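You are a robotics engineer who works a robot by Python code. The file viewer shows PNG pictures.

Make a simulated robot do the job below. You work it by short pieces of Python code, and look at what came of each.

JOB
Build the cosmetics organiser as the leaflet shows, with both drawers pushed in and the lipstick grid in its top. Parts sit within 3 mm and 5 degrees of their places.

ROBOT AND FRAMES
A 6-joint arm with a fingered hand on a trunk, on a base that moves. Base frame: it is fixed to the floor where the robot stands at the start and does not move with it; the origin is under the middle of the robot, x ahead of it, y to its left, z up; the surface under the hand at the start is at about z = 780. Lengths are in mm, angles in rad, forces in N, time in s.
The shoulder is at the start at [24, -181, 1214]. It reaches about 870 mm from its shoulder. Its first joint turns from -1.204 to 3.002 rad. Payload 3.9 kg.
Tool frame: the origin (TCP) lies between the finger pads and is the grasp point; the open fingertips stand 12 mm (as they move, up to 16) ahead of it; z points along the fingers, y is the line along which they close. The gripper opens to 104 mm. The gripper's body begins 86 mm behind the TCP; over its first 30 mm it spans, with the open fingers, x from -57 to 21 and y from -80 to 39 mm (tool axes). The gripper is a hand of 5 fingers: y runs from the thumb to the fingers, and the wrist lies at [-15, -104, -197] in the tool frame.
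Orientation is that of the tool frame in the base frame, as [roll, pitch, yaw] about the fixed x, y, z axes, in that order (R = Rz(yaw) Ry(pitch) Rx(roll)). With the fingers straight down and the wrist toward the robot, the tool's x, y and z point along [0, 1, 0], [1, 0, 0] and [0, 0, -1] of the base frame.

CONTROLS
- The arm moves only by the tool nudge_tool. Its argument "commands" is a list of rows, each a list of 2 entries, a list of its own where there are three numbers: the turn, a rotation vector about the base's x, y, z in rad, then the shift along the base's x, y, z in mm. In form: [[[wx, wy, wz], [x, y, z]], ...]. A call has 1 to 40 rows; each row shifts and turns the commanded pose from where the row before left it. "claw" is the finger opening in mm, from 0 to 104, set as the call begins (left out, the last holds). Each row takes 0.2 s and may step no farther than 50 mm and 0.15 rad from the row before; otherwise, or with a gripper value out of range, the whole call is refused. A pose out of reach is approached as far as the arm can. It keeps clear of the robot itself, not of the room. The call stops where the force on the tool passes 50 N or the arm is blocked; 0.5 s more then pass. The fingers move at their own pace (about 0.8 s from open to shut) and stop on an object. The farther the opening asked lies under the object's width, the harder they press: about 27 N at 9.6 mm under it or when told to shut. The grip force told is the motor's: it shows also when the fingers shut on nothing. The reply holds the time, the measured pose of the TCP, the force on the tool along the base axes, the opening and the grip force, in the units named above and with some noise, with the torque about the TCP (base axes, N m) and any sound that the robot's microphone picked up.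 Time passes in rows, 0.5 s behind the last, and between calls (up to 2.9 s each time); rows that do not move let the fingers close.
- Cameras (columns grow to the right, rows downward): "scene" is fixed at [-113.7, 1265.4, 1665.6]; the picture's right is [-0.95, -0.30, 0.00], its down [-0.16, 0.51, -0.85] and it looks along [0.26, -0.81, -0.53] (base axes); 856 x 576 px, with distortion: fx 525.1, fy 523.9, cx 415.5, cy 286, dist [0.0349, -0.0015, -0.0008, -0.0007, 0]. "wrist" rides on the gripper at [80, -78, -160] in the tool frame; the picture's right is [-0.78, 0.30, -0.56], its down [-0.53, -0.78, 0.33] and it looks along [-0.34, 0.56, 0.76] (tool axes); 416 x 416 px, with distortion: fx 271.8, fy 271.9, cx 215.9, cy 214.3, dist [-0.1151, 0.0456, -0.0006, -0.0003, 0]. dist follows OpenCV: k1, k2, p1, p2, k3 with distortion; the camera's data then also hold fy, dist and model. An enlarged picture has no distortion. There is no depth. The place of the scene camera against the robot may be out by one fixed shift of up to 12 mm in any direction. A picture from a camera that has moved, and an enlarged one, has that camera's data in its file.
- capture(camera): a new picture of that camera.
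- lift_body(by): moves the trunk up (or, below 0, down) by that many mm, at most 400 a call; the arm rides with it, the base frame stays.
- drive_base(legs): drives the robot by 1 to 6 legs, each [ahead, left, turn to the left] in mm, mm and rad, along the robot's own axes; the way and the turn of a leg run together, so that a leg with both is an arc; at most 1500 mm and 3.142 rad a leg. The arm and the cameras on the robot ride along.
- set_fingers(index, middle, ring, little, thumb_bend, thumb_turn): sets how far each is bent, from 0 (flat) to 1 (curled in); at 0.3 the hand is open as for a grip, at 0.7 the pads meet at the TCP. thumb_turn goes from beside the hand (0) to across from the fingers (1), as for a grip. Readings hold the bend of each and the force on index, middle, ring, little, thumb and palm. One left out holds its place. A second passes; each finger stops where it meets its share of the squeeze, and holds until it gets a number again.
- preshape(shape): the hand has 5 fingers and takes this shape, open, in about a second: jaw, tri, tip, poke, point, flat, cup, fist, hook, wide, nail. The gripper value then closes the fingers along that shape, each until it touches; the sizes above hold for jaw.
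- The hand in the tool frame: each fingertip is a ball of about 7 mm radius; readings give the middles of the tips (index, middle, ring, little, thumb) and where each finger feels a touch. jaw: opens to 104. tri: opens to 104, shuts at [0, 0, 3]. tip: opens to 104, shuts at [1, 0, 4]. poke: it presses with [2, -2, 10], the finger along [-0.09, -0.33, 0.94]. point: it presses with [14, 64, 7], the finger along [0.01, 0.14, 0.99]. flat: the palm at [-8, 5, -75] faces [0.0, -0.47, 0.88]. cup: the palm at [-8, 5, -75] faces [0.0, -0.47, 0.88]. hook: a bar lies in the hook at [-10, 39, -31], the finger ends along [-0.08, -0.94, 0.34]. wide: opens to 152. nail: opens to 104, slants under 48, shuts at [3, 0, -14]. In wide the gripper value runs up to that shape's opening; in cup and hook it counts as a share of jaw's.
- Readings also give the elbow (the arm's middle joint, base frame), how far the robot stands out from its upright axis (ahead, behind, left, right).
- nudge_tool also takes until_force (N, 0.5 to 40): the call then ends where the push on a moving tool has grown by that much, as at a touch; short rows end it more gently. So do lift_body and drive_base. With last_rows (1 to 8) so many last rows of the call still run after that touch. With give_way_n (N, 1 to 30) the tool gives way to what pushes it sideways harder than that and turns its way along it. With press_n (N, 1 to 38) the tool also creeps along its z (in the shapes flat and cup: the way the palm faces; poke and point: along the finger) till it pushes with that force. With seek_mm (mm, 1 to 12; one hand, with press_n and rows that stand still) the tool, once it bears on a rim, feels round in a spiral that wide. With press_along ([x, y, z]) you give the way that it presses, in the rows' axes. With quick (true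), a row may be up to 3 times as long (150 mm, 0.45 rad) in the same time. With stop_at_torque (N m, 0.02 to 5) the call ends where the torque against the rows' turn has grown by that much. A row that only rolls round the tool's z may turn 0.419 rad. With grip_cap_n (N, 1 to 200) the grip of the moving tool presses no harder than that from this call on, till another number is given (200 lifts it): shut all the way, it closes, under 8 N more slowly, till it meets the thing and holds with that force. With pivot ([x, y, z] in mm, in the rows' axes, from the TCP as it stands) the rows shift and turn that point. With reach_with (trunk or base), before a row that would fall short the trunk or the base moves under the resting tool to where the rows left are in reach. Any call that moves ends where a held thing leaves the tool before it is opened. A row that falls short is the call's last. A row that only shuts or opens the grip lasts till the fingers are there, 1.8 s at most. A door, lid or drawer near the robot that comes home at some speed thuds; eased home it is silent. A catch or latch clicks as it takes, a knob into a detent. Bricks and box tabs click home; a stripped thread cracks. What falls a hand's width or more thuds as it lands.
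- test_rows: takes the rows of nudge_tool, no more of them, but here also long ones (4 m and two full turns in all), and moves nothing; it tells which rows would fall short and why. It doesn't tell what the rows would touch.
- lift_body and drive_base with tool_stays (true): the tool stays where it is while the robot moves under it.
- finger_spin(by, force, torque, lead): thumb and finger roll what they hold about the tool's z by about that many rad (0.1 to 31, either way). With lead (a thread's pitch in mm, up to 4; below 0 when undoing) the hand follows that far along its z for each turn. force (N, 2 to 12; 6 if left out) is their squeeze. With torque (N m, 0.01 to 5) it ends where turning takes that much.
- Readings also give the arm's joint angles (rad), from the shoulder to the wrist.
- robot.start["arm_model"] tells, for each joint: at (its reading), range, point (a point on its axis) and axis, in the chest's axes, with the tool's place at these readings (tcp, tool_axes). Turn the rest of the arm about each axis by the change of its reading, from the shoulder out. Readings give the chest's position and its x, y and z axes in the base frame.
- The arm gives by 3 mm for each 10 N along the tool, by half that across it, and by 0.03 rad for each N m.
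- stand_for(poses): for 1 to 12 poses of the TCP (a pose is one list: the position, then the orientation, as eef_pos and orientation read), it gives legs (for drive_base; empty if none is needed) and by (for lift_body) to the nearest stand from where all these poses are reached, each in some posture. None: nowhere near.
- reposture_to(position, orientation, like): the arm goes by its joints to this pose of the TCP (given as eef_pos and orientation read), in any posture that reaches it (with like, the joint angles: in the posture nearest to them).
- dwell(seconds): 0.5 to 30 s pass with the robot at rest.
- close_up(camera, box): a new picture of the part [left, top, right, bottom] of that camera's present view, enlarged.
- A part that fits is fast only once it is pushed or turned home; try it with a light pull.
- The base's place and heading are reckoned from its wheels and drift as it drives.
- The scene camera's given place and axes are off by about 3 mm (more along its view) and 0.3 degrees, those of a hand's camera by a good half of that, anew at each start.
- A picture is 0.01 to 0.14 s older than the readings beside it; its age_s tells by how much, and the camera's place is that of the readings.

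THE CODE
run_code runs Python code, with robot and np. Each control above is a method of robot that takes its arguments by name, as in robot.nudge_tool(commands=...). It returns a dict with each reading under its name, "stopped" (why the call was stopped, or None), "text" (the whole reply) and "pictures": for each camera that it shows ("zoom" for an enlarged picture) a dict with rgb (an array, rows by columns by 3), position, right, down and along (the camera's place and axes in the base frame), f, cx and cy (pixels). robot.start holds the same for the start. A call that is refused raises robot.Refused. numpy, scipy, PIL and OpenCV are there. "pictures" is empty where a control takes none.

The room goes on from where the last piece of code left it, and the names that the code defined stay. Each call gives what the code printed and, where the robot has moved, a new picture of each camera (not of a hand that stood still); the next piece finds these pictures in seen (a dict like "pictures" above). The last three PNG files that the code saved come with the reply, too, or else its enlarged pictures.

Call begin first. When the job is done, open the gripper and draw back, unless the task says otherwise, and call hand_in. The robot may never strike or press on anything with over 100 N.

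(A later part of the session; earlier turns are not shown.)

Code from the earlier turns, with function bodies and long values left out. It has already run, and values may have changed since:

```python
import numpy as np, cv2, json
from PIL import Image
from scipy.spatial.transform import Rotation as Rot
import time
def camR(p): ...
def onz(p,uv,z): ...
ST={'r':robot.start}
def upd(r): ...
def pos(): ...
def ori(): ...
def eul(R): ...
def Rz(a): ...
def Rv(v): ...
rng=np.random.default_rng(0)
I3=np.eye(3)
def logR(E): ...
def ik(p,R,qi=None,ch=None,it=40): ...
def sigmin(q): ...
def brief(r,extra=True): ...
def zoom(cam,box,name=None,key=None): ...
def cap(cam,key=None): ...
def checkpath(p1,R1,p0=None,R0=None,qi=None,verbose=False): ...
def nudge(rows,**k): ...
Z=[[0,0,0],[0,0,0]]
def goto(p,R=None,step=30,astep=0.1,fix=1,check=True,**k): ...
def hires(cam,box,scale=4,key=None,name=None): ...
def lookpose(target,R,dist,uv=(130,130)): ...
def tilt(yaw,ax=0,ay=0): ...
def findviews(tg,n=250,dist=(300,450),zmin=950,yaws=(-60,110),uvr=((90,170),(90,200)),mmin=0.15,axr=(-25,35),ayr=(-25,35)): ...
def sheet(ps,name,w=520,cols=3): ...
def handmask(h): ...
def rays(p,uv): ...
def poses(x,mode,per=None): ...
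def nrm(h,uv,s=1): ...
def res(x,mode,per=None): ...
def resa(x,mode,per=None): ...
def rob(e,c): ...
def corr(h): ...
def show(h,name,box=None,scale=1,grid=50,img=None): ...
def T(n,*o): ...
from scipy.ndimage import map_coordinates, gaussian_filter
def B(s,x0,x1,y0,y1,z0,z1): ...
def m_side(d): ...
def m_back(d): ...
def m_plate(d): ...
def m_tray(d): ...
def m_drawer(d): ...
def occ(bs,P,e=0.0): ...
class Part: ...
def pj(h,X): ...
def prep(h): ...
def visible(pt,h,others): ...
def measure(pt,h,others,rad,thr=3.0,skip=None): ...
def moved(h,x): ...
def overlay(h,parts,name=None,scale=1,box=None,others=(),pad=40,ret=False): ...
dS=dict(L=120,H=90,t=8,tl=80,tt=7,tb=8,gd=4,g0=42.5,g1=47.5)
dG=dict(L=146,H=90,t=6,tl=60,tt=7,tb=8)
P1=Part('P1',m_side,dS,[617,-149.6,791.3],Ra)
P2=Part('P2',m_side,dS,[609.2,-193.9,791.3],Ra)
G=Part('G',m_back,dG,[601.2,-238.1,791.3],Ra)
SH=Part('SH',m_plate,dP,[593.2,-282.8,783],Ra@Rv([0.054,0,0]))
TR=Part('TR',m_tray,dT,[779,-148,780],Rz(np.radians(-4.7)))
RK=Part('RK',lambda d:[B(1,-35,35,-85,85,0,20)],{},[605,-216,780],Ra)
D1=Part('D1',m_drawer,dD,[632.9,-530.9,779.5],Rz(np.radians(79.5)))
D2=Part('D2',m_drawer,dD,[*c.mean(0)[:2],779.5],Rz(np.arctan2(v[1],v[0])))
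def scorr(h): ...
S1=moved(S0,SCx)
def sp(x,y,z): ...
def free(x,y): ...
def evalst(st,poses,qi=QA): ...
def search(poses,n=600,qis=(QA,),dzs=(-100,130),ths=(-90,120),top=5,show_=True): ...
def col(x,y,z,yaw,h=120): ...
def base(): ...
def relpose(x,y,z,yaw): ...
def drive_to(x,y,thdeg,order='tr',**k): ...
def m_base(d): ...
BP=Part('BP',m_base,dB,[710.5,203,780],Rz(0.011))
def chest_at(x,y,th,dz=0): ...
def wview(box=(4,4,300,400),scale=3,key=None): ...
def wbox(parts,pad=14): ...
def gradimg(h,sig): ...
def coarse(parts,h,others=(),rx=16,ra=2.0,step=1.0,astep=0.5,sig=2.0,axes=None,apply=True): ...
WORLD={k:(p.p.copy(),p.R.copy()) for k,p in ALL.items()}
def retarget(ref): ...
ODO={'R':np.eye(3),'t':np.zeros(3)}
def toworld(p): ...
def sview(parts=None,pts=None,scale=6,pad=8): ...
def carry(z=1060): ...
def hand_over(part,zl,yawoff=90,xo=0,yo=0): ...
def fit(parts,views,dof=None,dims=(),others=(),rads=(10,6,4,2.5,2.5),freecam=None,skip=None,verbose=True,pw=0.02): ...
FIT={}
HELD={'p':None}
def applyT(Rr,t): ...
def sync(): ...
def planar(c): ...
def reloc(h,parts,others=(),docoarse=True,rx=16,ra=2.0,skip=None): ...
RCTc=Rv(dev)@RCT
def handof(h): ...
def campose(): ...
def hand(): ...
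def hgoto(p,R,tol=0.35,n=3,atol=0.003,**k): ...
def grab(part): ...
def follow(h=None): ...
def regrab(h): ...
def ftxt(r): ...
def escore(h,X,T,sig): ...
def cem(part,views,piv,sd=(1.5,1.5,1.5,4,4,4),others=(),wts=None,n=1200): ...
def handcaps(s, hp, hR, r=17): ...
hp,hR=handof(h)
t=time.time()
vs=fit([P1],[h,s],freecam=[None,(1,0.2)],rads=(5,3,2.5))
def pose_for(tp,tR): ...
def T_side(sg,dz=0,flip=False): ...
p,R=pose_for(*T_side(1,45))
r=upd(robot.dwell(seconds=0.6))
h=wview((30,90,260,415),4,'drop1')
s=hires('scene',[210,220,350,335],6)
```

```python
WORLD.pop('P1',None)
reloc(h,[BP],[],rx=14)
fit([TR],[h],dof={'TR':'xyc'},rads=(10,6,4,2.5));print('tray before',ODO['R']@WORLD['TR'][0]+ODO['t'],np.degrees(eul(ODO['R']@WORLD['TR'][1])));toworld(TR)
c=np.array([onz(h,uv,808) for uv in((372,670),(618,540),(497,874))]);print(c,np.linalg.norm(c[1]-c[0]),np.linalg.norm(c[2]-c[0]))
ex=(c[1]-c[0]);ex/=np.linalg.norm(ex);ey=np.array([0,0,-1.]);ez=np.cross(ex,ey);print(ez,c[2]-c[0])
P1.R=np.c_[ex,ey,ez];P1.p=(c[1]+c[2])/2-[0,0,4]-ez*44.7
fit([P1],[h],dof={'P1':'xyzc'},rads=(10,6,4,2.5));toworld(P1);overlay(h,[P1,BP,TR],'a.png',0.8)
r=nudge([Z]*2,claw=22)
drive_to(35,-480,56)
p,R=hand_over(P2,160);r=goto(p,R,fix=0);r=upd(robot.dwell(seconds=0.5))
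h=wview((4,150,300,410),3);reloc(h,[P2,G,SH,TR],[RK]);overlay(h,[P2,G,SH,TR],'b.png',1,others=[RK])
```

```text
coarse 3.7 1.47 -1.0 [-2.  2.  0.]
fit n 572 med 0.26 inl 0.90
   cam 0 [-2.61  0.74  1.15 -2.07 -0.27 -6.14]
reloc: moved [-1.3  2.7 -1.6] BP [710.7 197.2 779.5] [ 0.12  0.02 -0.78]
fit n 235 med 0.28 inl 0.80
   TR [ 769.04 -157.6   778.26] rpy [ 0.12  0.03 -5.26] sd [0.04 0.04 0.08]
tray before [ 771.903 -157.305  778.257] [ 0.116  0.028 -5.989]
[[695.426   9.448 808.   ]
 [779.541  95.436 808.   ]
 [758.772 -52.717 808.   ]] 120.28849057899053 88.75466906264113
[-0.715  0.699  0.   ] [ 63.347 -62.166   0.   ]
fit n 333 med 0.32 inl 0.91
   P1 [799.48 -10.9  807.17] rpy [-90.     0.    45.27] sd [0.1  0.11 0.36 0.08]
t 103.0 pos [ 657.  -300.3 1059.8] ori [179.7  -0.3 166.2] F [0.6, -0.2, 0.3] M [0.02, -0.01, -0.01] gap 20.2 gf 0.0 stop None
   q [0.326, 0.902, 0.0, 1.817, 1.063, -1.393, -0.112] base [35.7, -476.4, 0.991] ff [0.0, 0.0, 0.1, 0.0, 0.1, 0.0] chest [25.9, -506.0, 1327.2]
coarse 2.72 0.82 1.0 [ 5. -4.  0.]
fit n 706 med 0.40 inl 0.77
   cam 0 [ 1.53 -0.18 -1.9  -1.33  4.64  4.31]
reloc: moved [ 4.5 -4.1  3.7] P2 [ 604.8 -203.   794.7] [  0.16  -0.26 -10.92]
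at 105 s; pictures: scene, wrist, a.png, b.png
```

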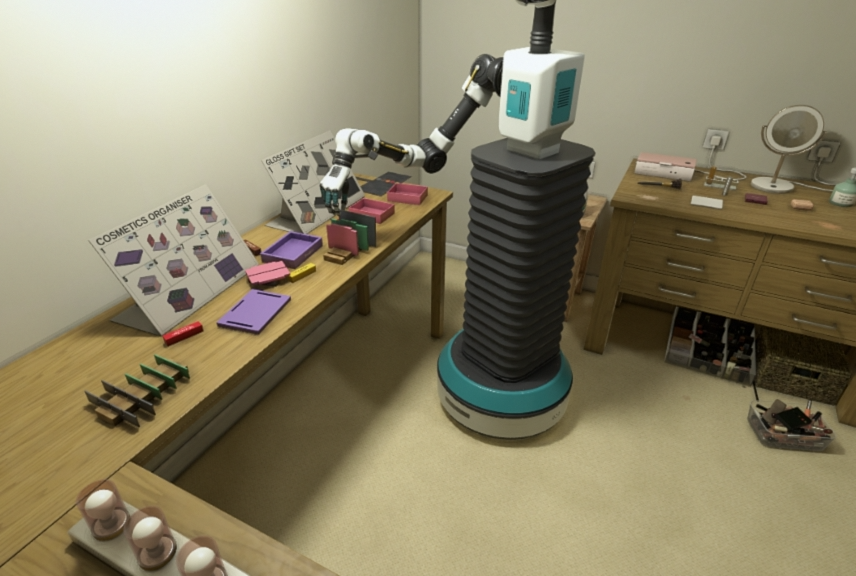

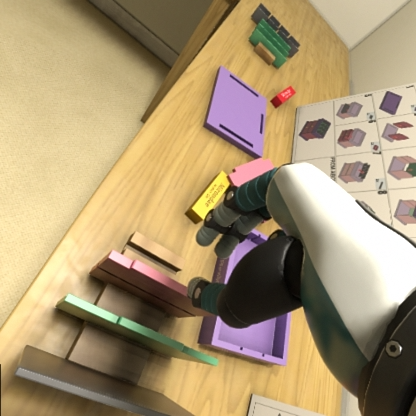

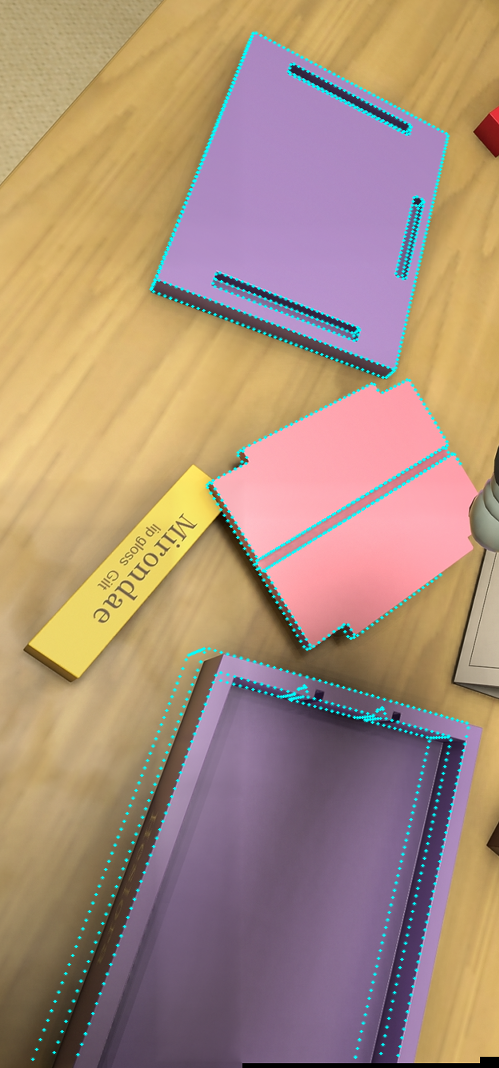

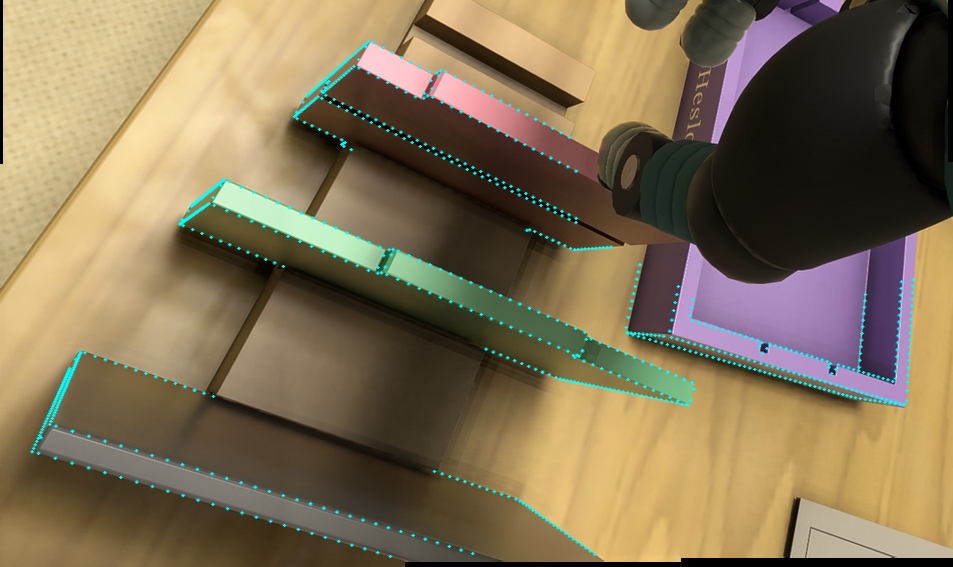

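```python
reloc(h,[P2,G,SH],[RK],rx=6);coarse([TR],h,[P2,G,SH],rx=14,ra=4);fit([TR],[h],dof={'TR':'xyc'},others=[P2,G,SH],rads=(6,4,2.5));toworld(TR);print(WORLD['TR'][0],np.degrees(eul(WORLD['TR'][1])))
overlay(h,[P2,G,SH,TR],'a.png',1,others=[RK])
p,R=hand_over(P2,112);hgoto(p,R,n=1)
p,R=hand_over(P2,72);hp,hR=hand();r=goto(pos()+p-hp,step=10,fix=0,until_force=4);brief(r,False)
def meas_held(box=(60,150,300,400),scale=4,others=(),search=False,name=None,scene=False):
    h=wview(box,scale);follow(h);q=HELD['p'];V_=[h];fc=[None];hp,hR=handof(h)
    if scene: s=sview([q],pad=12);handcaps(s,hp,hR);V_.append(s);fc.append((1,0.2))
    if search: cem(q,V_,hp,others=others)
    vs=fit([q],V_,others=others,freecam=fc,rads=(8,5,3,2.5) if not search else (5,3,2.5),verbose=False);print('inl %.2f'%FIT['inl'],end=' ');regrab(h)
    if name: overlay(h,[q],name,1.5,others=others)
    return vs
r=nudge([Z]*5,claw=0,grip_cap_n=10);brief(r,False);ftxt(r);grab(P2)
BX=(80,190,230,330)
meas_held(BX)
r=nudge([[[0,0,0],[0,0,3]]]*2);brief(r,False);ftxt(r);meas_held(BX)
for k in range(2):
    r=upd(robot.dwell(seconds=5));brief(r,False);ftxt(r);meas_held(BX,name='b.png')
```

```text
coarse 3.09 0.92 0.0 [0. 0. 0.]
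fit n 481 med 0.24 inl 0.92
   cam 0 [ 0.24 -0.38 -0.74  0.09  0.36  1.83]
reloc: moved [-0.   0.2 -1.6] P2 [ 604.8 -202.8  793. ] [  0.03  -0.04 -11.03]
coarse 3.49 1.42 -0.5 [2. 0. 0.]
fit n 215 med 0.17 inl 0.99
   TR [ 776.66 -159.63  780.36] rpy [-0.   -0.02 -5.42] sd [0.1  0.04 0.08]
[ 780.244 -148.639  779.526] [-0.001  0.002 -4.617]
hgoto err [-1.31  1.    1.43] [-0.01 -0.32  0.2 ]
t 108.8 pos [ 603.6 -203.7  864.8] ori [-179.8   -0.3  168.7] F [-0.2, 0.0, -0.4] M [0.02, 0.0, -0.03] gap 20.3 gf 0.0 stop None
t 110.6 pos [ 603.7 -203.3  864.7] ori [-179.9   -0.3  168.7] F [0.2, 0.3, -0.1] M [0.02, 0.0, 0.02] gap 2.3 gf 10.1 stop None
   tips [[8.5, 8.0, 3.9], [-9.1, 8.8, 4.9], [-23.0, -6.7, -63.7], [-35.6, -7.8, -67.5], [0.0, -9.6, 2.6]] ff [6.2, 4.4, 0.0, 0.1, 10.6, 0.0] bend [0.68, 0.69, 1.0, 1.0, 0.69, 1.0] ['touch: [[8.5, 2.8, 4.5], [-9.4, 3.7, 3.7], -, -, [-0.1, -4.8, 2.4]]']
inl 0.94 in hand [-1.01 -0.12 72.51] change [0.78 0.68 1.16] [ 0.03  0.12 -1.05]
t 111.4 pos [ 603.6 -204.4  872.2] ori [-179.9   -0.2  168.7] F [0.0, 0.6, -1.1] M [-0.03, -0.03, 0.01] gap 1.0 gf 10.2 stop None
   tips [[8.5, 8.0, 3.9], [-9.1, 8.8, 4.9], [-25.6, -5.2, -64.9], [-37.7, -6.2, -70.3], [0.0, -9.6, 2.6]] ff [6.1, 4.5, 0.0, 0.0, 10.4, 0.1] bend [0.68, 0.69, 1.0, 1.0, 0.7, 1.0] ['touch: [[7.9, 3.2, 4.6], [-8.8, 4.7, 4.0], -, -, [0.1, -5.2, 3.4]]']
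inl 0.91 in hand [-1.23  0.53 72.61] change [-0.21  0.64  0.1 ] [-0.55 -0.18  0.11]
t 116.4 pos [ 603.7 -204.3  872.1] ori [-179.9   -0.3  168.7] F [0.2, 0.7, -1.0] M [0.02, -0.02, 0.02] gap 1.7 gf 10.1 stop None
   tips [[8.8, 7.5, 4.5], [-9.1, 8.8, 4.9], [-24.8, -3.9, -65.3], [-36.7, -4.8, -69.8], [0.0, -9.6, 2.6]] ff [6.4, 4.4, 0.0, 0.0, 10.8, 0.0] bend [0.68, 0.69, 1.0, 1.0, 0.69, 1.0] ['touch: [[8.9, 2.4, 4.3], [-8.9, 4.9, 3.8], -, -, [0.4, -4.4, 3.2]]']
inl 0.91 in hand [-1.14 -0.2  72.04] change [ 0.08 -0.73 -0.57] [ 0.57 -0.19  0.73]
t 121.4 pos [ 603.7 -204.2  872.1] ori [-179.9   -0.3  168.7] F [0.2, 0.0, -1.5] M [0.04, -0.02, -0.05] gap 1.5 gf 9.5 stop None
   tips [[9.5, 8.6, 4.2], [-9.1, 8.8, 4.9], [-24.8, -3.9, -65.3], [-36.7, -4.8, -69.8], [0.0, -9.6, 2.6]] ff [5.8, 4.2, 0.1, 0.1, 10.0, 0.0] bend [0.68, 0.69, 1.0, 1.0, 0.69, 1.0] ['touch: [[8.8, 3.3, 5.5], [-9.2, 3.9, 3.7], -, -, [-0.3, -4.9, 2.6]]']
inl 0.94 in hand [-1.12  0.23 72.43] change [0.02 0.44 0.39] [-0.39  0.23 -0.6 ]
at 121 s; pictures: scene, wrist, a.png, b.png
```

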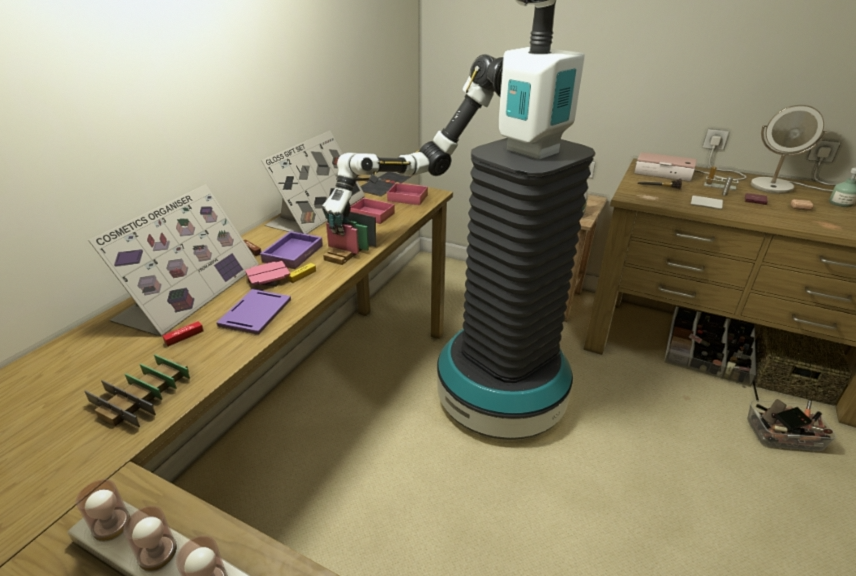

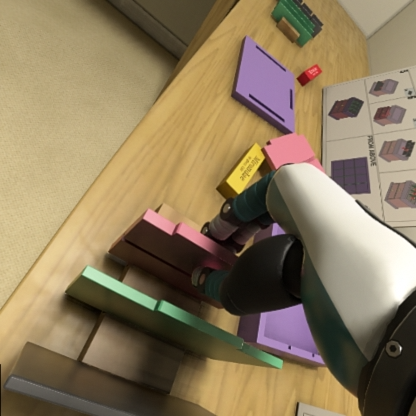

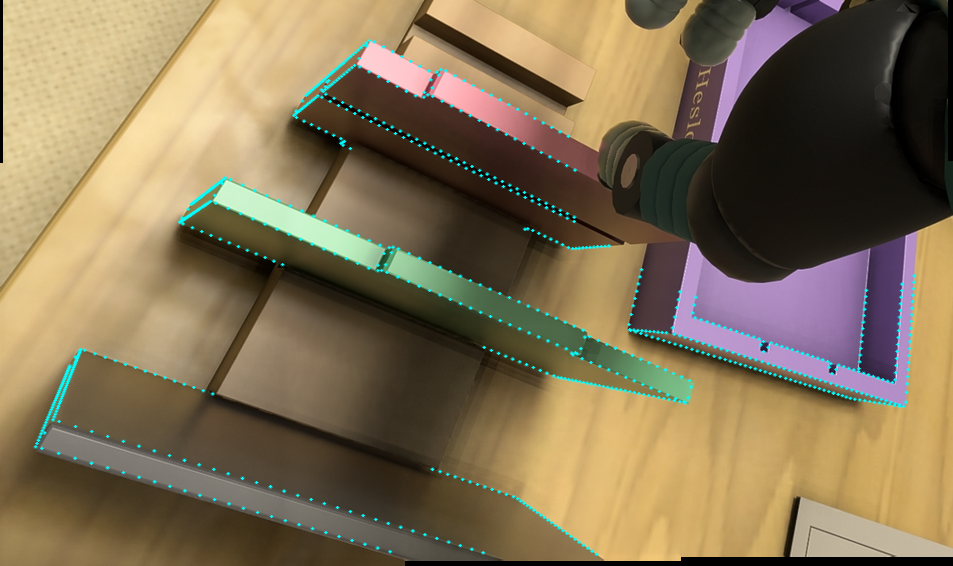

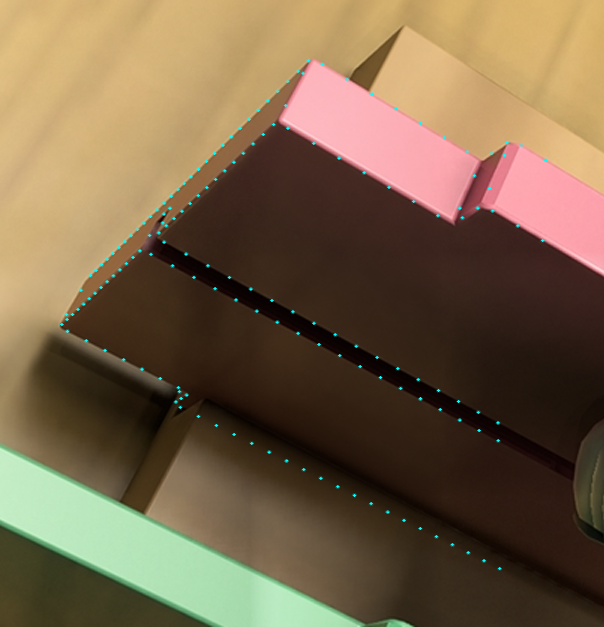

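```python
def hstate(): 
    E=HELD['R']@np.array([[-1,0,0],[0,1,0],[0,0,-1.]]).T
    return np.degrees(logR(E)).round(2)
r=nudge([[[0,0,0],[0,0,4]]]*4);brief(r,False);ftxt(r);meas_held(BX);print(hstate())
for k in range(5):
    r=upd(robot.dwell(seconds=[1,2,4,6,8][k]));ftxt(r);meas_held(BX,name='b.png');a=hstate();print(r['clock'],a)
    if np.abs(a).max()>7 or HELD['t'][2]>77: break
```

```text
t 122.5 pos [ 603.4 -203.3  886.6] ori [-179.8   -0.3  168.7] F [-0.8, -0.2, -1.0] M [-0.03, -0.02, 0.03] gap 1.5 gf 9.7 stop None
   tips [[9.5, 8.6, 4.2], [-9.1, 8.8, 4.9], [-24.8, -3.9, -65.3], [-36.7, -4.8, -69.8], [0.0, -9.6, 2.6]] ff [5.7, 4.4, 0.0, 0.0, 10.0, 0.0] bend [0.68, 0.69, 1.0, 1.0, 0.69, 1.0] ['touch: [[7.8, 2.6, 3.9], [-9.7, 4.2, 4.4], -, -, [0.0, -4.3, 3.4]]']
inl 0.97 in hand [-0.92 -0.83 71.65] change [ 0.2  -1.06 -0.78] [ 0.61  0.11 -0.5 ]
[ 0.08 -0.32 -1.56]
   tips [[9.6, 8.2, 4.9], [-9.1, 8.8, 4.9], [-24.8, -3.9, -65.3], [-36.7, -4.8, -69.8], [0.0, -9.6, 2.6]] ff [5.8, 5.0, 0.0, 0.0, 10.8, 0.0] bend [0.68, 0.69, 1.0, 1.0, 0.69, 1.0] ['touch: [[8.4, 2.8, 3.8], [-8.8, 4.2, 4.3], -, -, [-0.5, -4.7, 3.4]]']
inl 0.95 in hand [ 0.04 -1.37 71.72] change [ 0.96 -0.54  0.08] [ 0.65  0.58 -0.86]
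123.5 [ 0.72  0.28 -2.42]
   tips [[9.7, 7.6, 4.3], [-9.1, 8.8, 4.9], [-24.8, -3.9, -65.3], [-36.7, -4.8, -69.8], [1.3, -10.1, 2.8]] ff [6.0, 4.6, 0.0, 0.0, 10.5, 0.0] bend [0.68, 0.69, 1.0, 1.0, 0.7, 1.0] ['touch: [[10.4, 2.8, 5.1], [-8.7, 3.6, 3.5], -, -, [0.7, -5.2, 3.5]]']
inl 0.95 in hand [-0.19 -0.95 71.81] change [-0.23  0.42  0.09] [-0.52 -0.55  0.25]
125.5 [ 0.21 -0.29 -2.16]
   tips [[9.7, 7.6, 4.3], [-9.1, 8.8, 4.9], [-24.8, -3.9, -65.3], [-36.7, -4.8, -69.8], [1.3, -10.1, 2.8]] ff [6.8, 4.2, 0.1, 0.1, 11.0, 0.0] bend [0.68, 0.69, 1.0, 1.0, 0.69, 1.0] ['touch: [[9.1, 2.7, 3.8], [-7.8, 4.1, 3.9], -, -, [1.6, -5.1, 3.1]]']
inl 0.94 in hand [ 0.04 -1.33 71.56] change [ 0.23 -0.38 -0.25] [ 0.17  0.22 -0.04]
129.5 [ 0.38 -0.07 -2.2 ]
   tips [[9.7, 7.6, 4.3], [-9.1, 8.8, 4.9], [-24.8, -3.9, -65.3], [-36.7, -4.8, -69.8], [1.3, -10.1, 2.8]] ff [6.8, 4.2, 0.1, 0.0, 10.9, 0.0] bend [0.68, 0.69, 1.0, 1.0, 0.69, 1.0] ['touch: [[9.2, 2.7, 4.2], [-8.9, 3.9, 4.1], -, -, [0.8, -5.7, 3.1]]']
inl 0.90 in hand [ 0.06 -1.35 71.49] change [ 0.02 -0.02 -0.07] [-0.   -0.01 -0.01]
135.5 [ 0.38 -0.07 -2.21]
   tips [[9.7, 7.6, 4.3], [-9.1, 8.8, 4.9], [-24.8, -3.9, -65.3], [-36.7, -4.8, -69.8], [1.3, -10.1, 2.8]] ff [6.8, 4.2, 0.0, 0.0, 10.9, 0.1] bend [0.68, 0.69, 1.0, 1.0, 0.69, 1.0] ['touch: [[9.1, 2.9, 4.8], [-9.2, 4.0, 4.6], -, -, [0.3, -4.6, 2.8]]']
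inl 0.92 in hand [ 0.07 -1.37 71.45] change [ 0.01 -0.01 -0.04] [-0.01 -0.01 -0.  ]
143.5 [ 0.37 -0.08 -2.22]
at 143 s; pictures: scene, wrist, b.png
```

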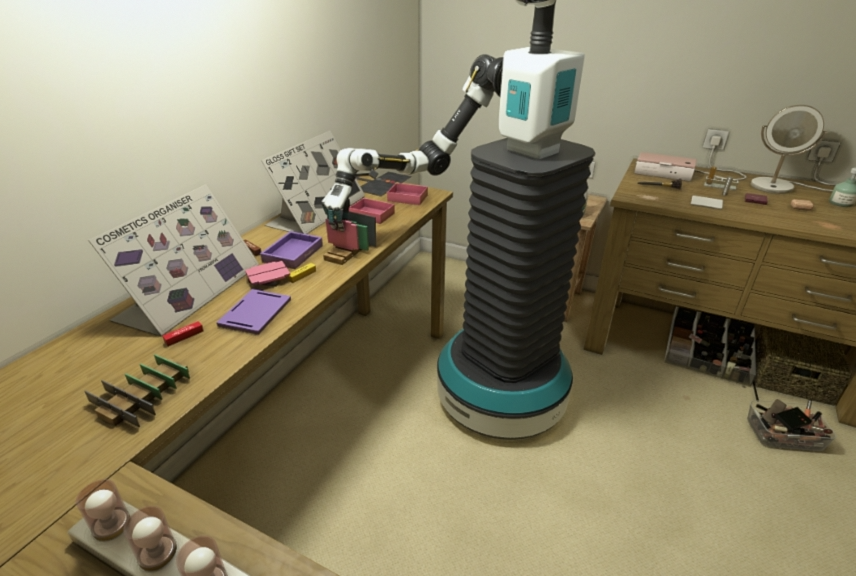

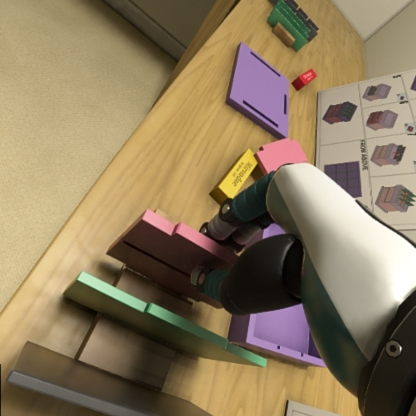

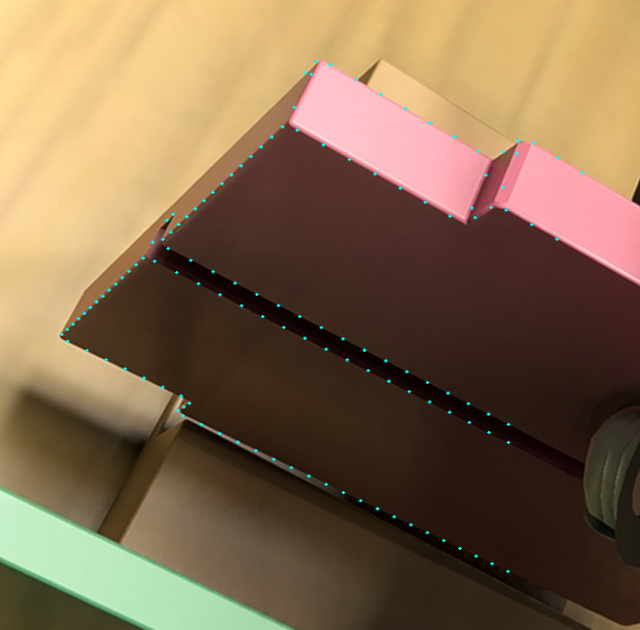

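```python
def overlay(h,parts,name=None,scale=1,box=None,others=(),pad=40,ret=False):
    prep(h);im=h['rgb'];U=[]
    for p in parts:
        ok,X,uv=visible(p,h,list(parts)+list(others));U.append(uv[ok])
    U=np.vstack(U)
    if box is None: box=[max(0,int(U[:,0].min()-pad)),max(0,int(U[:,1].min()-pad)),int(U[:,0].max()+pad),int(U[:,1].max()+pad)] if len(U) else [0,0,im.shape[1],im.shape[0]]
    c=cv2.resize(im[box[1]:box[3],box[0]:box[2]],None,fx=scale,fy=scale,interpolation=cv2.INTER_CUBIC)
    for u in U:
        P=tuple(np.int32(((u-box[:2]+0.5)*scale-0.5)*16));cv2.circle(c,P,28,(0,0,255),-1,cv2.LINE_AA,4);cv2.circle(c,P,8,(0,255,255),-1,cv2.LINE_AA,4)
    if name: Image.fromarray(c).save(name)
    if ret: return {'rgb':c}
def smooth(p0,R0,p1,R1,step=14,astep=0.05):
    dp=np.array(p1,float)-p0;w=Rot.from_matrix(R1@R0.T).as_rotvec();m=max(np.linalg.norm(dp)/step,np.linalg.norm(w)/astep)
    if m<=0.5: f=np.ones(1)
    else:
        n=int(np.ceil(m))+2;k=np.arange(n);f=np.minimum(1,np.minimum(k+1,n-k)/3.0)
    f=f/f.sum();return [[[float(a) for a in w*s],[float(a) for a in dp*s]] for s in f]
def sgoto(p,R=None,step=14,astep=0.05,true=True,check=True,**k):
    # gentle move; p,R are the hand's pose as the camera gives it
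    hp,hR=hand() if true else (pos(),ori());R=hR if R is None else R
    p1=pos()+np.array(p)-hp;R1=R@hR.T@ori()
    if check:
        ok,q,mm=checkpath(p1,R1)
        if not ok: checkpath(p1,R1,verbose=True);raise RuntimeError('path not feasible')
    r=nudge(smooth(pos(),ori(),p1,R1,step,astep),**k)
    if r['stopped']: print('STOPPED',r['stopped'])
    return r
def rel(d,**k): return sgoto(pos()+d,true=False,**k)
def slide(dx,dy,**k):
    d=Rz(-base()[2])@[dx,dy,0];r=upd(robot.drive_base(legs=[[float(d[0]),float(d[1]),0.0]],**k));brief(r);return r
r=rel([0,0,32]);follow();print(P2.p)
r=slide(45,200,until_force=10);ftxt(r);meas_held(BX,name='b.png');print(hstate())
```

```text
[ 603.715 -203.501  846.429]
t 150.1 pos [650.   -9.3 917.9] ori [-179.8   -0.3  168.4] F [-0.3, -0.3, -0.2] M [-0.02, 0.0, -0.01] gap 0.7 gf 9.1 stop None
   q [0.379, 0.368, 0.0, 1.557, 0.606, -1.335, -0.375] base [80.9, -282.7, 0.983] ff [6.7, 4.2, 0.1, 0.0, 11.0, 0.0] chest [69.1, -307.3, 1325.7]
   tips [[9.7, 7.6, 4.3], [-9.1, 8.8, 4.9], [-24.8, -3.9, -65.3], [-36.7, -4.8, -69.8], [1.3, -10.1, 2.8]] ff [6.7, 4.2, 0.1, 0.0, 11.0, 0.0] bend [0.68, 0.69, 1.0, 1.0, 0.69, 1.0] ['touch: [[9.5, 3.0, 4.5], [-8.2, 3.8, 4.4], -, -, [0.3, -4.8, 2.4]]']
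inl 0.93 in hand [ 0.23 -1.45 71.32] change [ 0.16 -0.08 -0.12] [ 0.03  0.08 -0.11]
[ 0.4  -0.   -2.33]
at 150 s; pictures: scene, wrist, b.png
```

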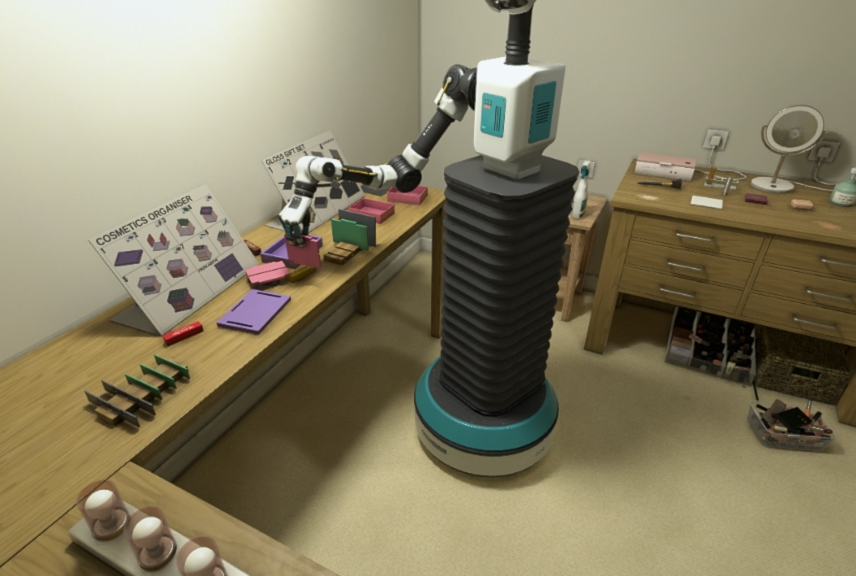

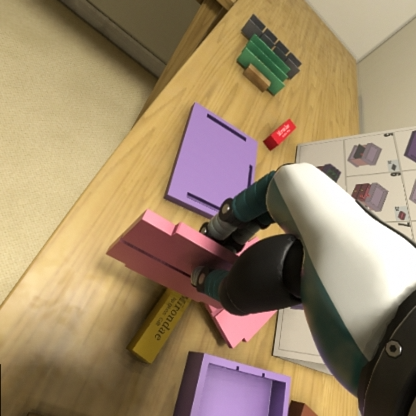

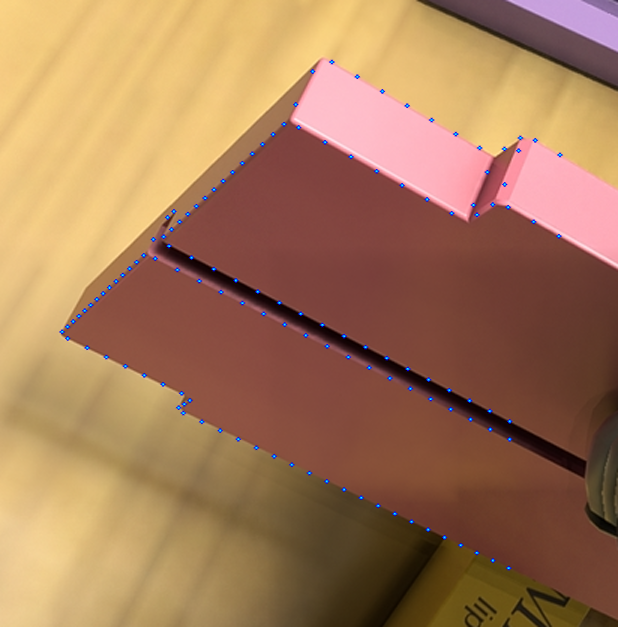

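```python
def onorm(R): U,_,Vt=np.linalg.svd(R);return U@Vt
RCTc=onorm(RCTc);HELD['R']=onorm(HELD['R']);ODO['R']=onorm(ODO['R'])
for k in WORLD: WORLD[k]=(WORLD[k][0],onorm(WORLD[k][1]))
S1['right'],S1['down'],S1['along']=onorm(camR(S1));sync()
r=slide(62,250,until_force=10);ftxt(r);follow()
h=wview((40,60,300,410),4);follow(h);reloc(h,[BP],[P2]);meas_held(BX);print(hstate())
overlay(h,[P2,BP],'a.png',1)
p,R=pose_for(*T_side(1,25));checkpath(p,R,verbose=True);print(p,pos())
```

```text
t 155.8 pos [710.  235.5 917.8] ori [-179.7   -0.3  168.3] F [0.2, -0.4, -2.0] M [-0.01, -0.02, -0.02] gap 0.7 gf 10.0 stop None
   q [0.377, 0.368, 0.0, 1.559, 0.606, -1.335, -0.375] base [140.1, -32.0, 0.978] ff [6.9, 3.8, 0.0, 0.0, 10.8, 0.1] chest [130.5, -59.6, 1327.0]
   tips [[8.4, 7.3, 4.7], [-9.1, 8.8, 4.9], [-24.8, -3.9, -65.3], [-36.7, -4.8, -69.8], [1.3, -10.1, 2.8]] ff [6.9, 3.8, 0.0, 0.0, 10.8, 0.1] bend [0.68, 0.69, 1.0, 1.0, 0.69, 1.0] ['touch: [[8.9, 3.2, 5.1], [-8.7, 3.9, 3.6], -, -, [1.1, -4.7, 3.1]]']
coarse 3.23 0.67 -1.5 [ 3. -3.  0.]
fit n 223 med 0.30 inl 0.91
   cam 0 [ 0.01  0.41 -1.1  -0.6  -0.66 -8.69]
reloc: moved [ 2.8 -2.7  0.3] BP [713.5 191.8 781. ] [ 0.03  0.04 -1.13]
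inl 0.85 in hand [-0.35 -0.93 72.65] change [-0.58  0.51  1.32] [ 0.2  -0.27  1.03]
[ 0.61 -0.27 -1.29]
path margin 0.69 err 0.0 dq 0.09 sig 90 [ 0.506  0.314  0.     1.299  0.674 -1.283 -0.642]
[715.062 269.428 892.742] [710.  235.5 917.8]
at 156 s; pictures: scene, wrist, a.png
```

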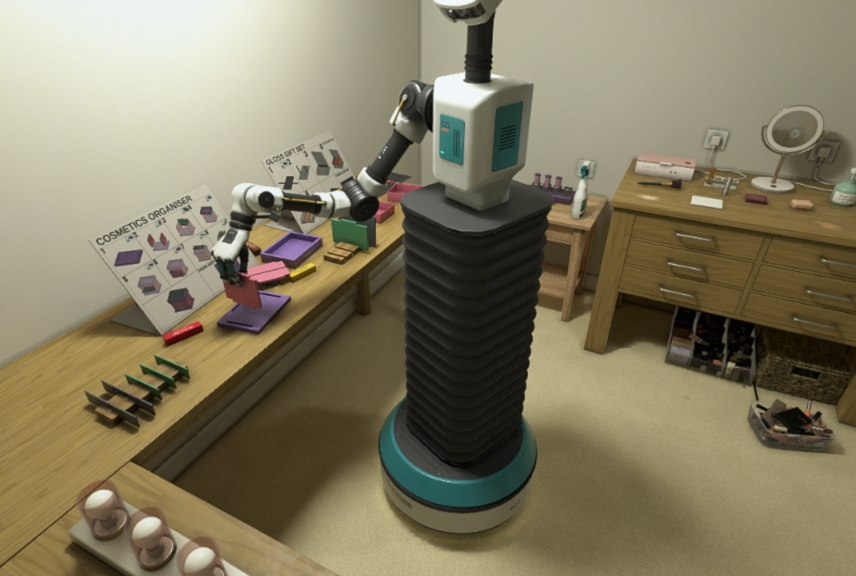

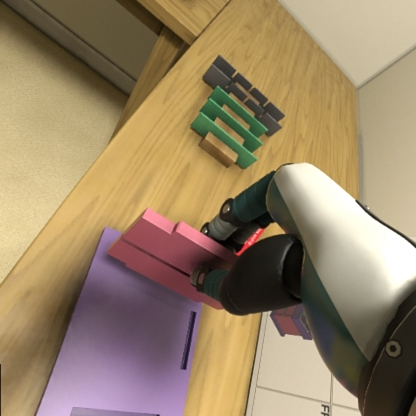

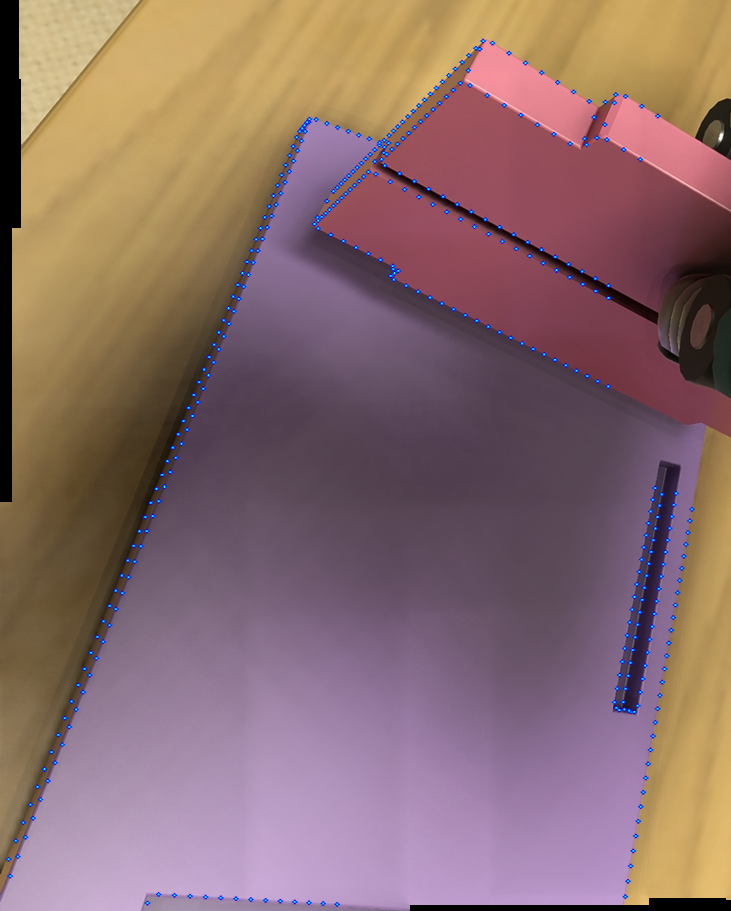

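```python
dS['tb']=7;dG['tb']=7
for q in(P1,P2,G): q.build()
def joint(fixed,others=(),box=None,scale=5,scene=True,name=('a.png','b.png'),sparts=None,search=False,rads=(6,4,2.5),skip=None,oscale=(1.2,2)):
    q=HELD['p'];follow()
    h=wview(box or wbox([q]+list(fixed)),scale);follow(h);hp,hR=handof(h);V_=[h];fc=[(3,3,1.0,2,2,10)]
    oth=list(others)
    if scene:
        s=sview(sparts or [q]+list(fixed),pad=6);handcaps(s,hp,hR);V_.append(s);fc.append((3,0.3))
        g=fit(fixed,[s],dof={'-':''},others=[q]+oth,freecam=(4,0.3),rads=(8,5,3),verbose=False,skip=skip)[0];V_[1]=g;fc[1]=(0.7,0.3)
    if search: cem(q,V_,hp,others=list(fixed)+oth)
    vs=fit([q]+list(fixed),V_,dof={q.name:'xyzabc'},others=oth,freecam=fc,rads=rads,skip=skip)
    if name:
        overlay(vs[0],[q]+list(fixed),name[0],oscale[0],others=oth)
        if scene: overlay(vs[1],[q]+list(fixed),name[1],oscale[1],others=oth)
    g=vs[0];Rr=onorm(camR(h).T@camR(g));t=h['position']-Rr@g['position'];applyT(Rr,t);q.p=Rr@q.p+t;q.R=onorm(Rr@q.R);regrab(h)
    LAST['v']=vs;return vs
LAST={}
def relto(tp,tR,lab=''):
    q=HELD['p'];d=tR.T@(q.p-tp);a=np.degrees(logR(tR.T@q.R));print(lab,'offset',d.round(2),'angles',a.round(2));return d,a
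p,R=pose_for(*T_side(1,14));sgoto(p,R,step=10);upd(robot.dwell(seconds=0.6))
joint([BP],box=(30,170,260,410));relto(*T_side(1))
```

```text
fit n 811 med 0.38 inl 0.77
   P2 [716.61 270.59 805.18] rpy [-0.15  0.1  -1.17] sd [0.05 0.08 0.11 0.12 0.1  0.13]
   cam 0 [-0.07 -1.54  0.72 -0.17 -1.03  1.68]
   cam 1 [ 0.1   0.05  0.1  -0.01  0.02  0.08]
in hand [-0.86 -0.87 75.31] change [-0.51  0.06  2.67] [0.42 0.15 0.18]
 offset [ 1.59  1.31 10.09] angles [-0.19  0.07 -0.04]
at 159 s; pictures: scene, wrist, a.png, b.png
```

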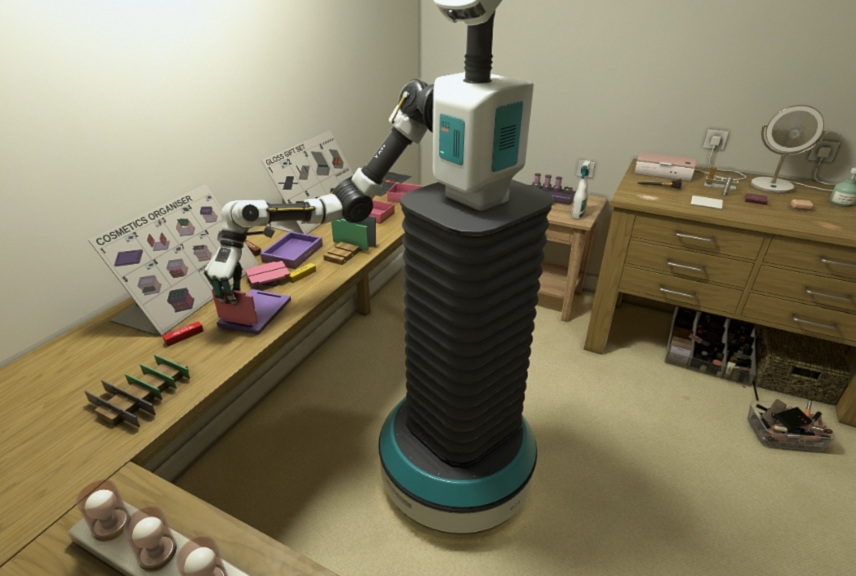

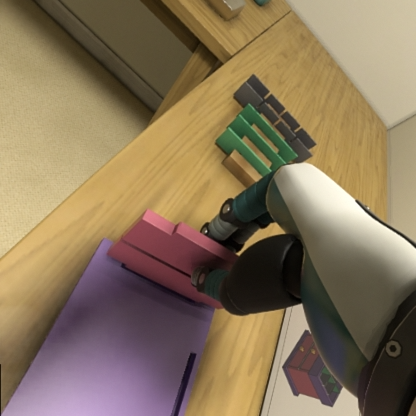

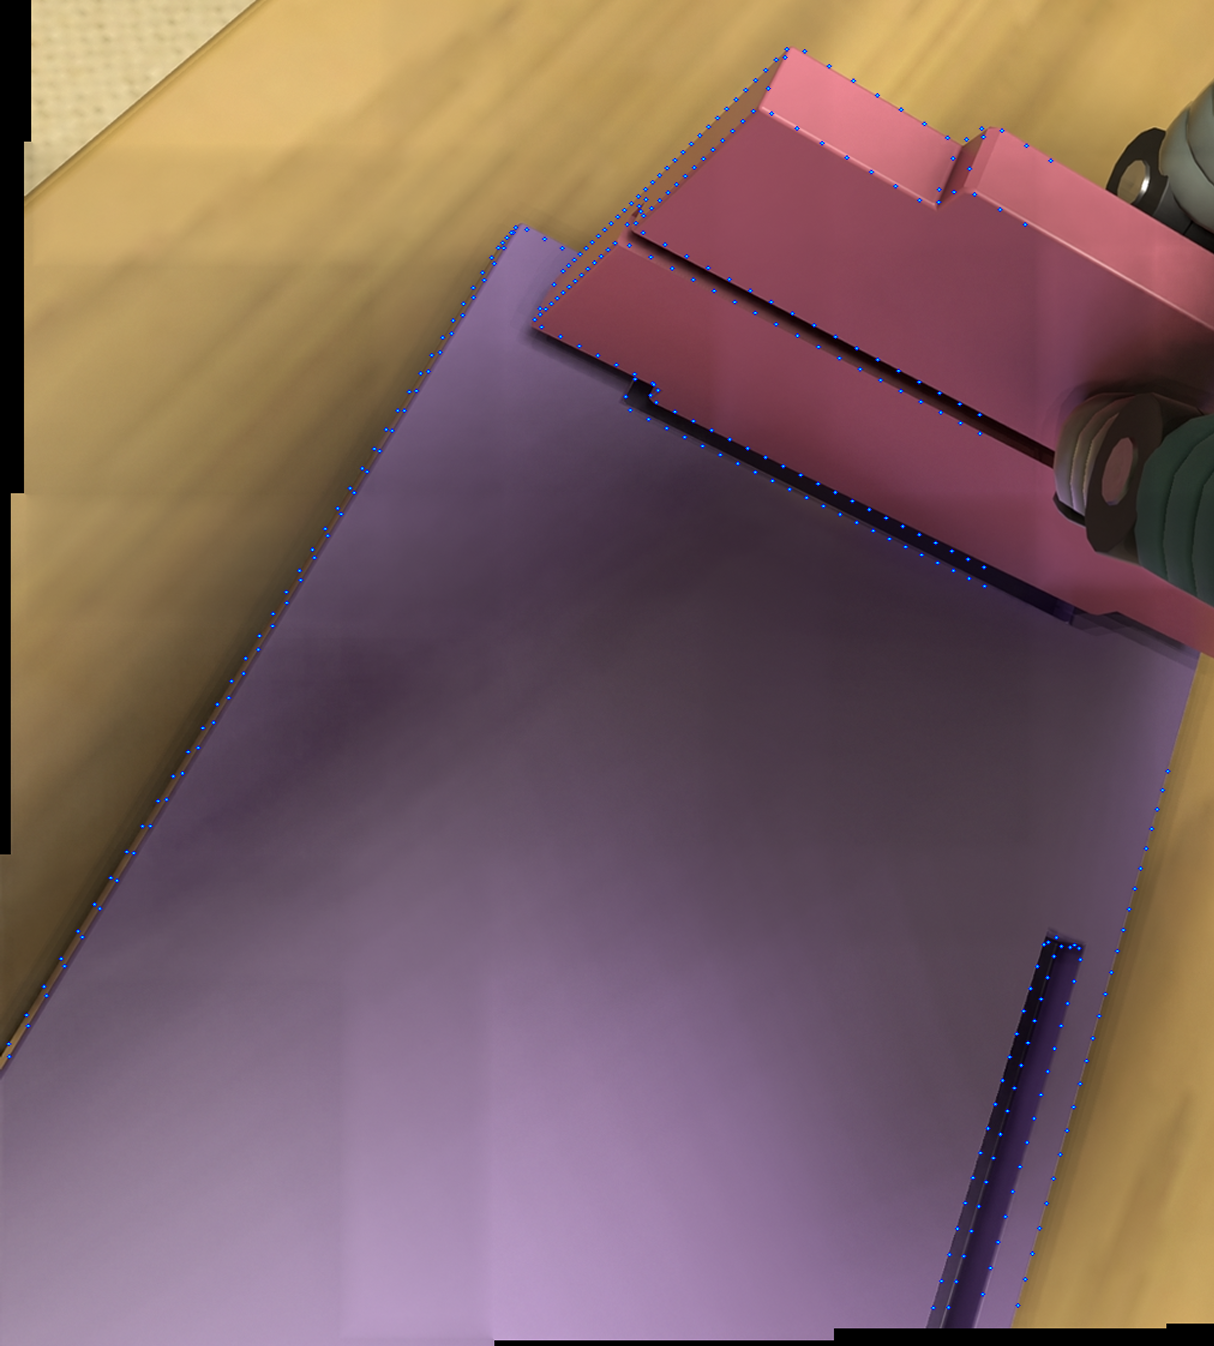

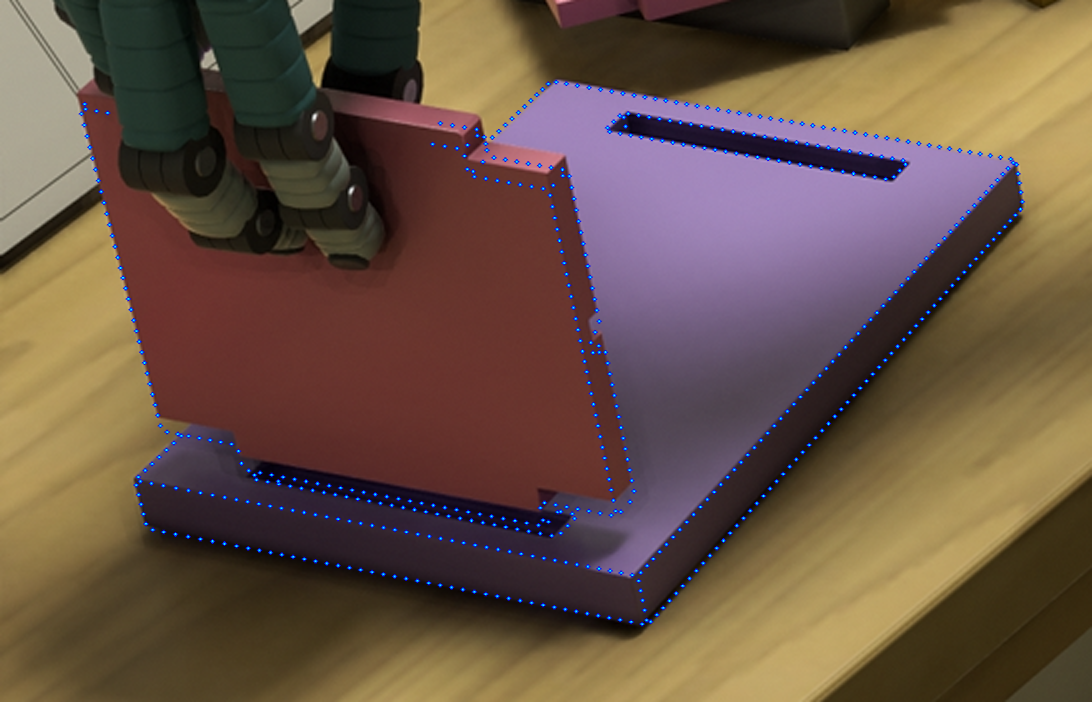

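```python
def c_pink(c): R,Gc,Bc=c[...,0],c[...,1],c[...,2];return (R>1.22*Gc)&(R>1.08*Bc)&((Gc<1.3*Bc)|(R>1.55*Gc))
def c_purp(c): R,Gc,Bc=c[...,0],c[...,1],c[...,2];return (Bc>0.97*Gc)&(R<1.55*Bc)&(R>1.03*Gc)&((Bc>0.9*R)|(R<95))
def c_green(c): R,Gc,Bc=c[...,0],c[...,1],c[...,2];return (Gc>1.02*R)&(Gc>1.05*Bc)
def c_grey(c): mx=c.max(-1);mn=c.min(-1);return (mx-mn<0.42*mx+4)
for q in(P1,P2,D1,D2): q.col=c_pink
for q in(BP,TR): q.col=c_purp
G.col=c_green;SH.col=c_grey
def measure(pt,h,others,rad,thr=2.5,skip=None):
    ok,X,uv=visible(pt,h,others)
    if skip is not None: ok&=~skip(pt)
    idx=np.nonzero(ok)[0]
    if len(idx)==0: return None
    T=pt.R.T[pt.ax[idx]];u=uv[idx];t=pj(h,X[idx]+T)-u;tl=np.linalg.norm(t,axis=1);t/=tl[:,None];n=np.c_[-t[:,1],t[:,0]]
    rad=round(rad*2)/2;ss=np.arange(-rad-3,rad+3.01,0.5);prof=0
    for w in(-3,-1.5,0,1.5,3):
        Q=u[:,None]+ss[None,:,None]*n[:,None]+w*t[:,None]
        prof=prof+np.stack([map_coordinates(h['lab'][...,c],[Q[...,1],Q[...,0]],order=1,mode='nearest') for c in range(3)],-1)/5
    g=np.linalg.norm(prof[:,6:-4]-prof[:,4:-6],axis=2);s2=ss[5:-5]
    pk=np.zeros_like(g,bool);pk[:,1:-1]=(g[:,1:-1]>=g[:,:-2])&(g[:,1:-1]>=g[:,2:])
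    if hasattr(pt,'col'):
        c=pt.col(np.maximum((prof/16)**2-4,0.5));pk&=c[:,:-10]|c[:,10:]
    sc=np.where(pk&(g>thr),np.minimum(g,15)**0.5*np.exp(-0.5*(s2/(0.7*rad))**2),0);k=sc.argmax(1);I=np.arange(len(k));good=(sc[I,k]>0)
    pxmm=h['f']/((X[idx]-h['position'])@h['along']);good&=tl>0.15*pxmm
    k=np.clip(k,1,g.shape[1]-2);a,b,c=g[I,k-1],g[I,k],g[I,k+1];off=s2[k]+0.25*(a-c)/np.minimum(a-2*b+c,-1e-6)
    return idx[good],(u+n*off[:,None])[good],n[good]
vs=LAST['v'];P2.p=P2.p+[-0.5,-0.5,3.2]
hv=dict(vs[0]);
HELD['t']=np.array([-0.2,-1.1,71.9])
joint([BP],box=(30,170,260,415),search=True,rads=(8,6,4,2.5));relto(*T_side(1))
```

```text
cem 5.33 [ 0.3 -1.  -0.3  0.3 -0.2  0.2]
fit n 808 med 0.45 inl 0.79
   P2 [716.12 270.8  807.24] rpy [-0.02  0.16 -1.04] sd [0.06 0.06 0.09 0.1  0.1  0.12]
   cam 0 [-0.16 -0.34  1.09 -1.    1.5  -3.53]
   cam 1 [-0.43 -0.35 -0.14  0.01  0.1  -0.04]
in hand [-0.66 -1.23 73.35] change [-0.46 -0.13  1.45] [-0.18 -0.08 -0.43]
 offset [ 1.16  0.06 12.94] angles [-0.06  0.06  0.18]
at 159 s; pictures: a.png, b.png
```

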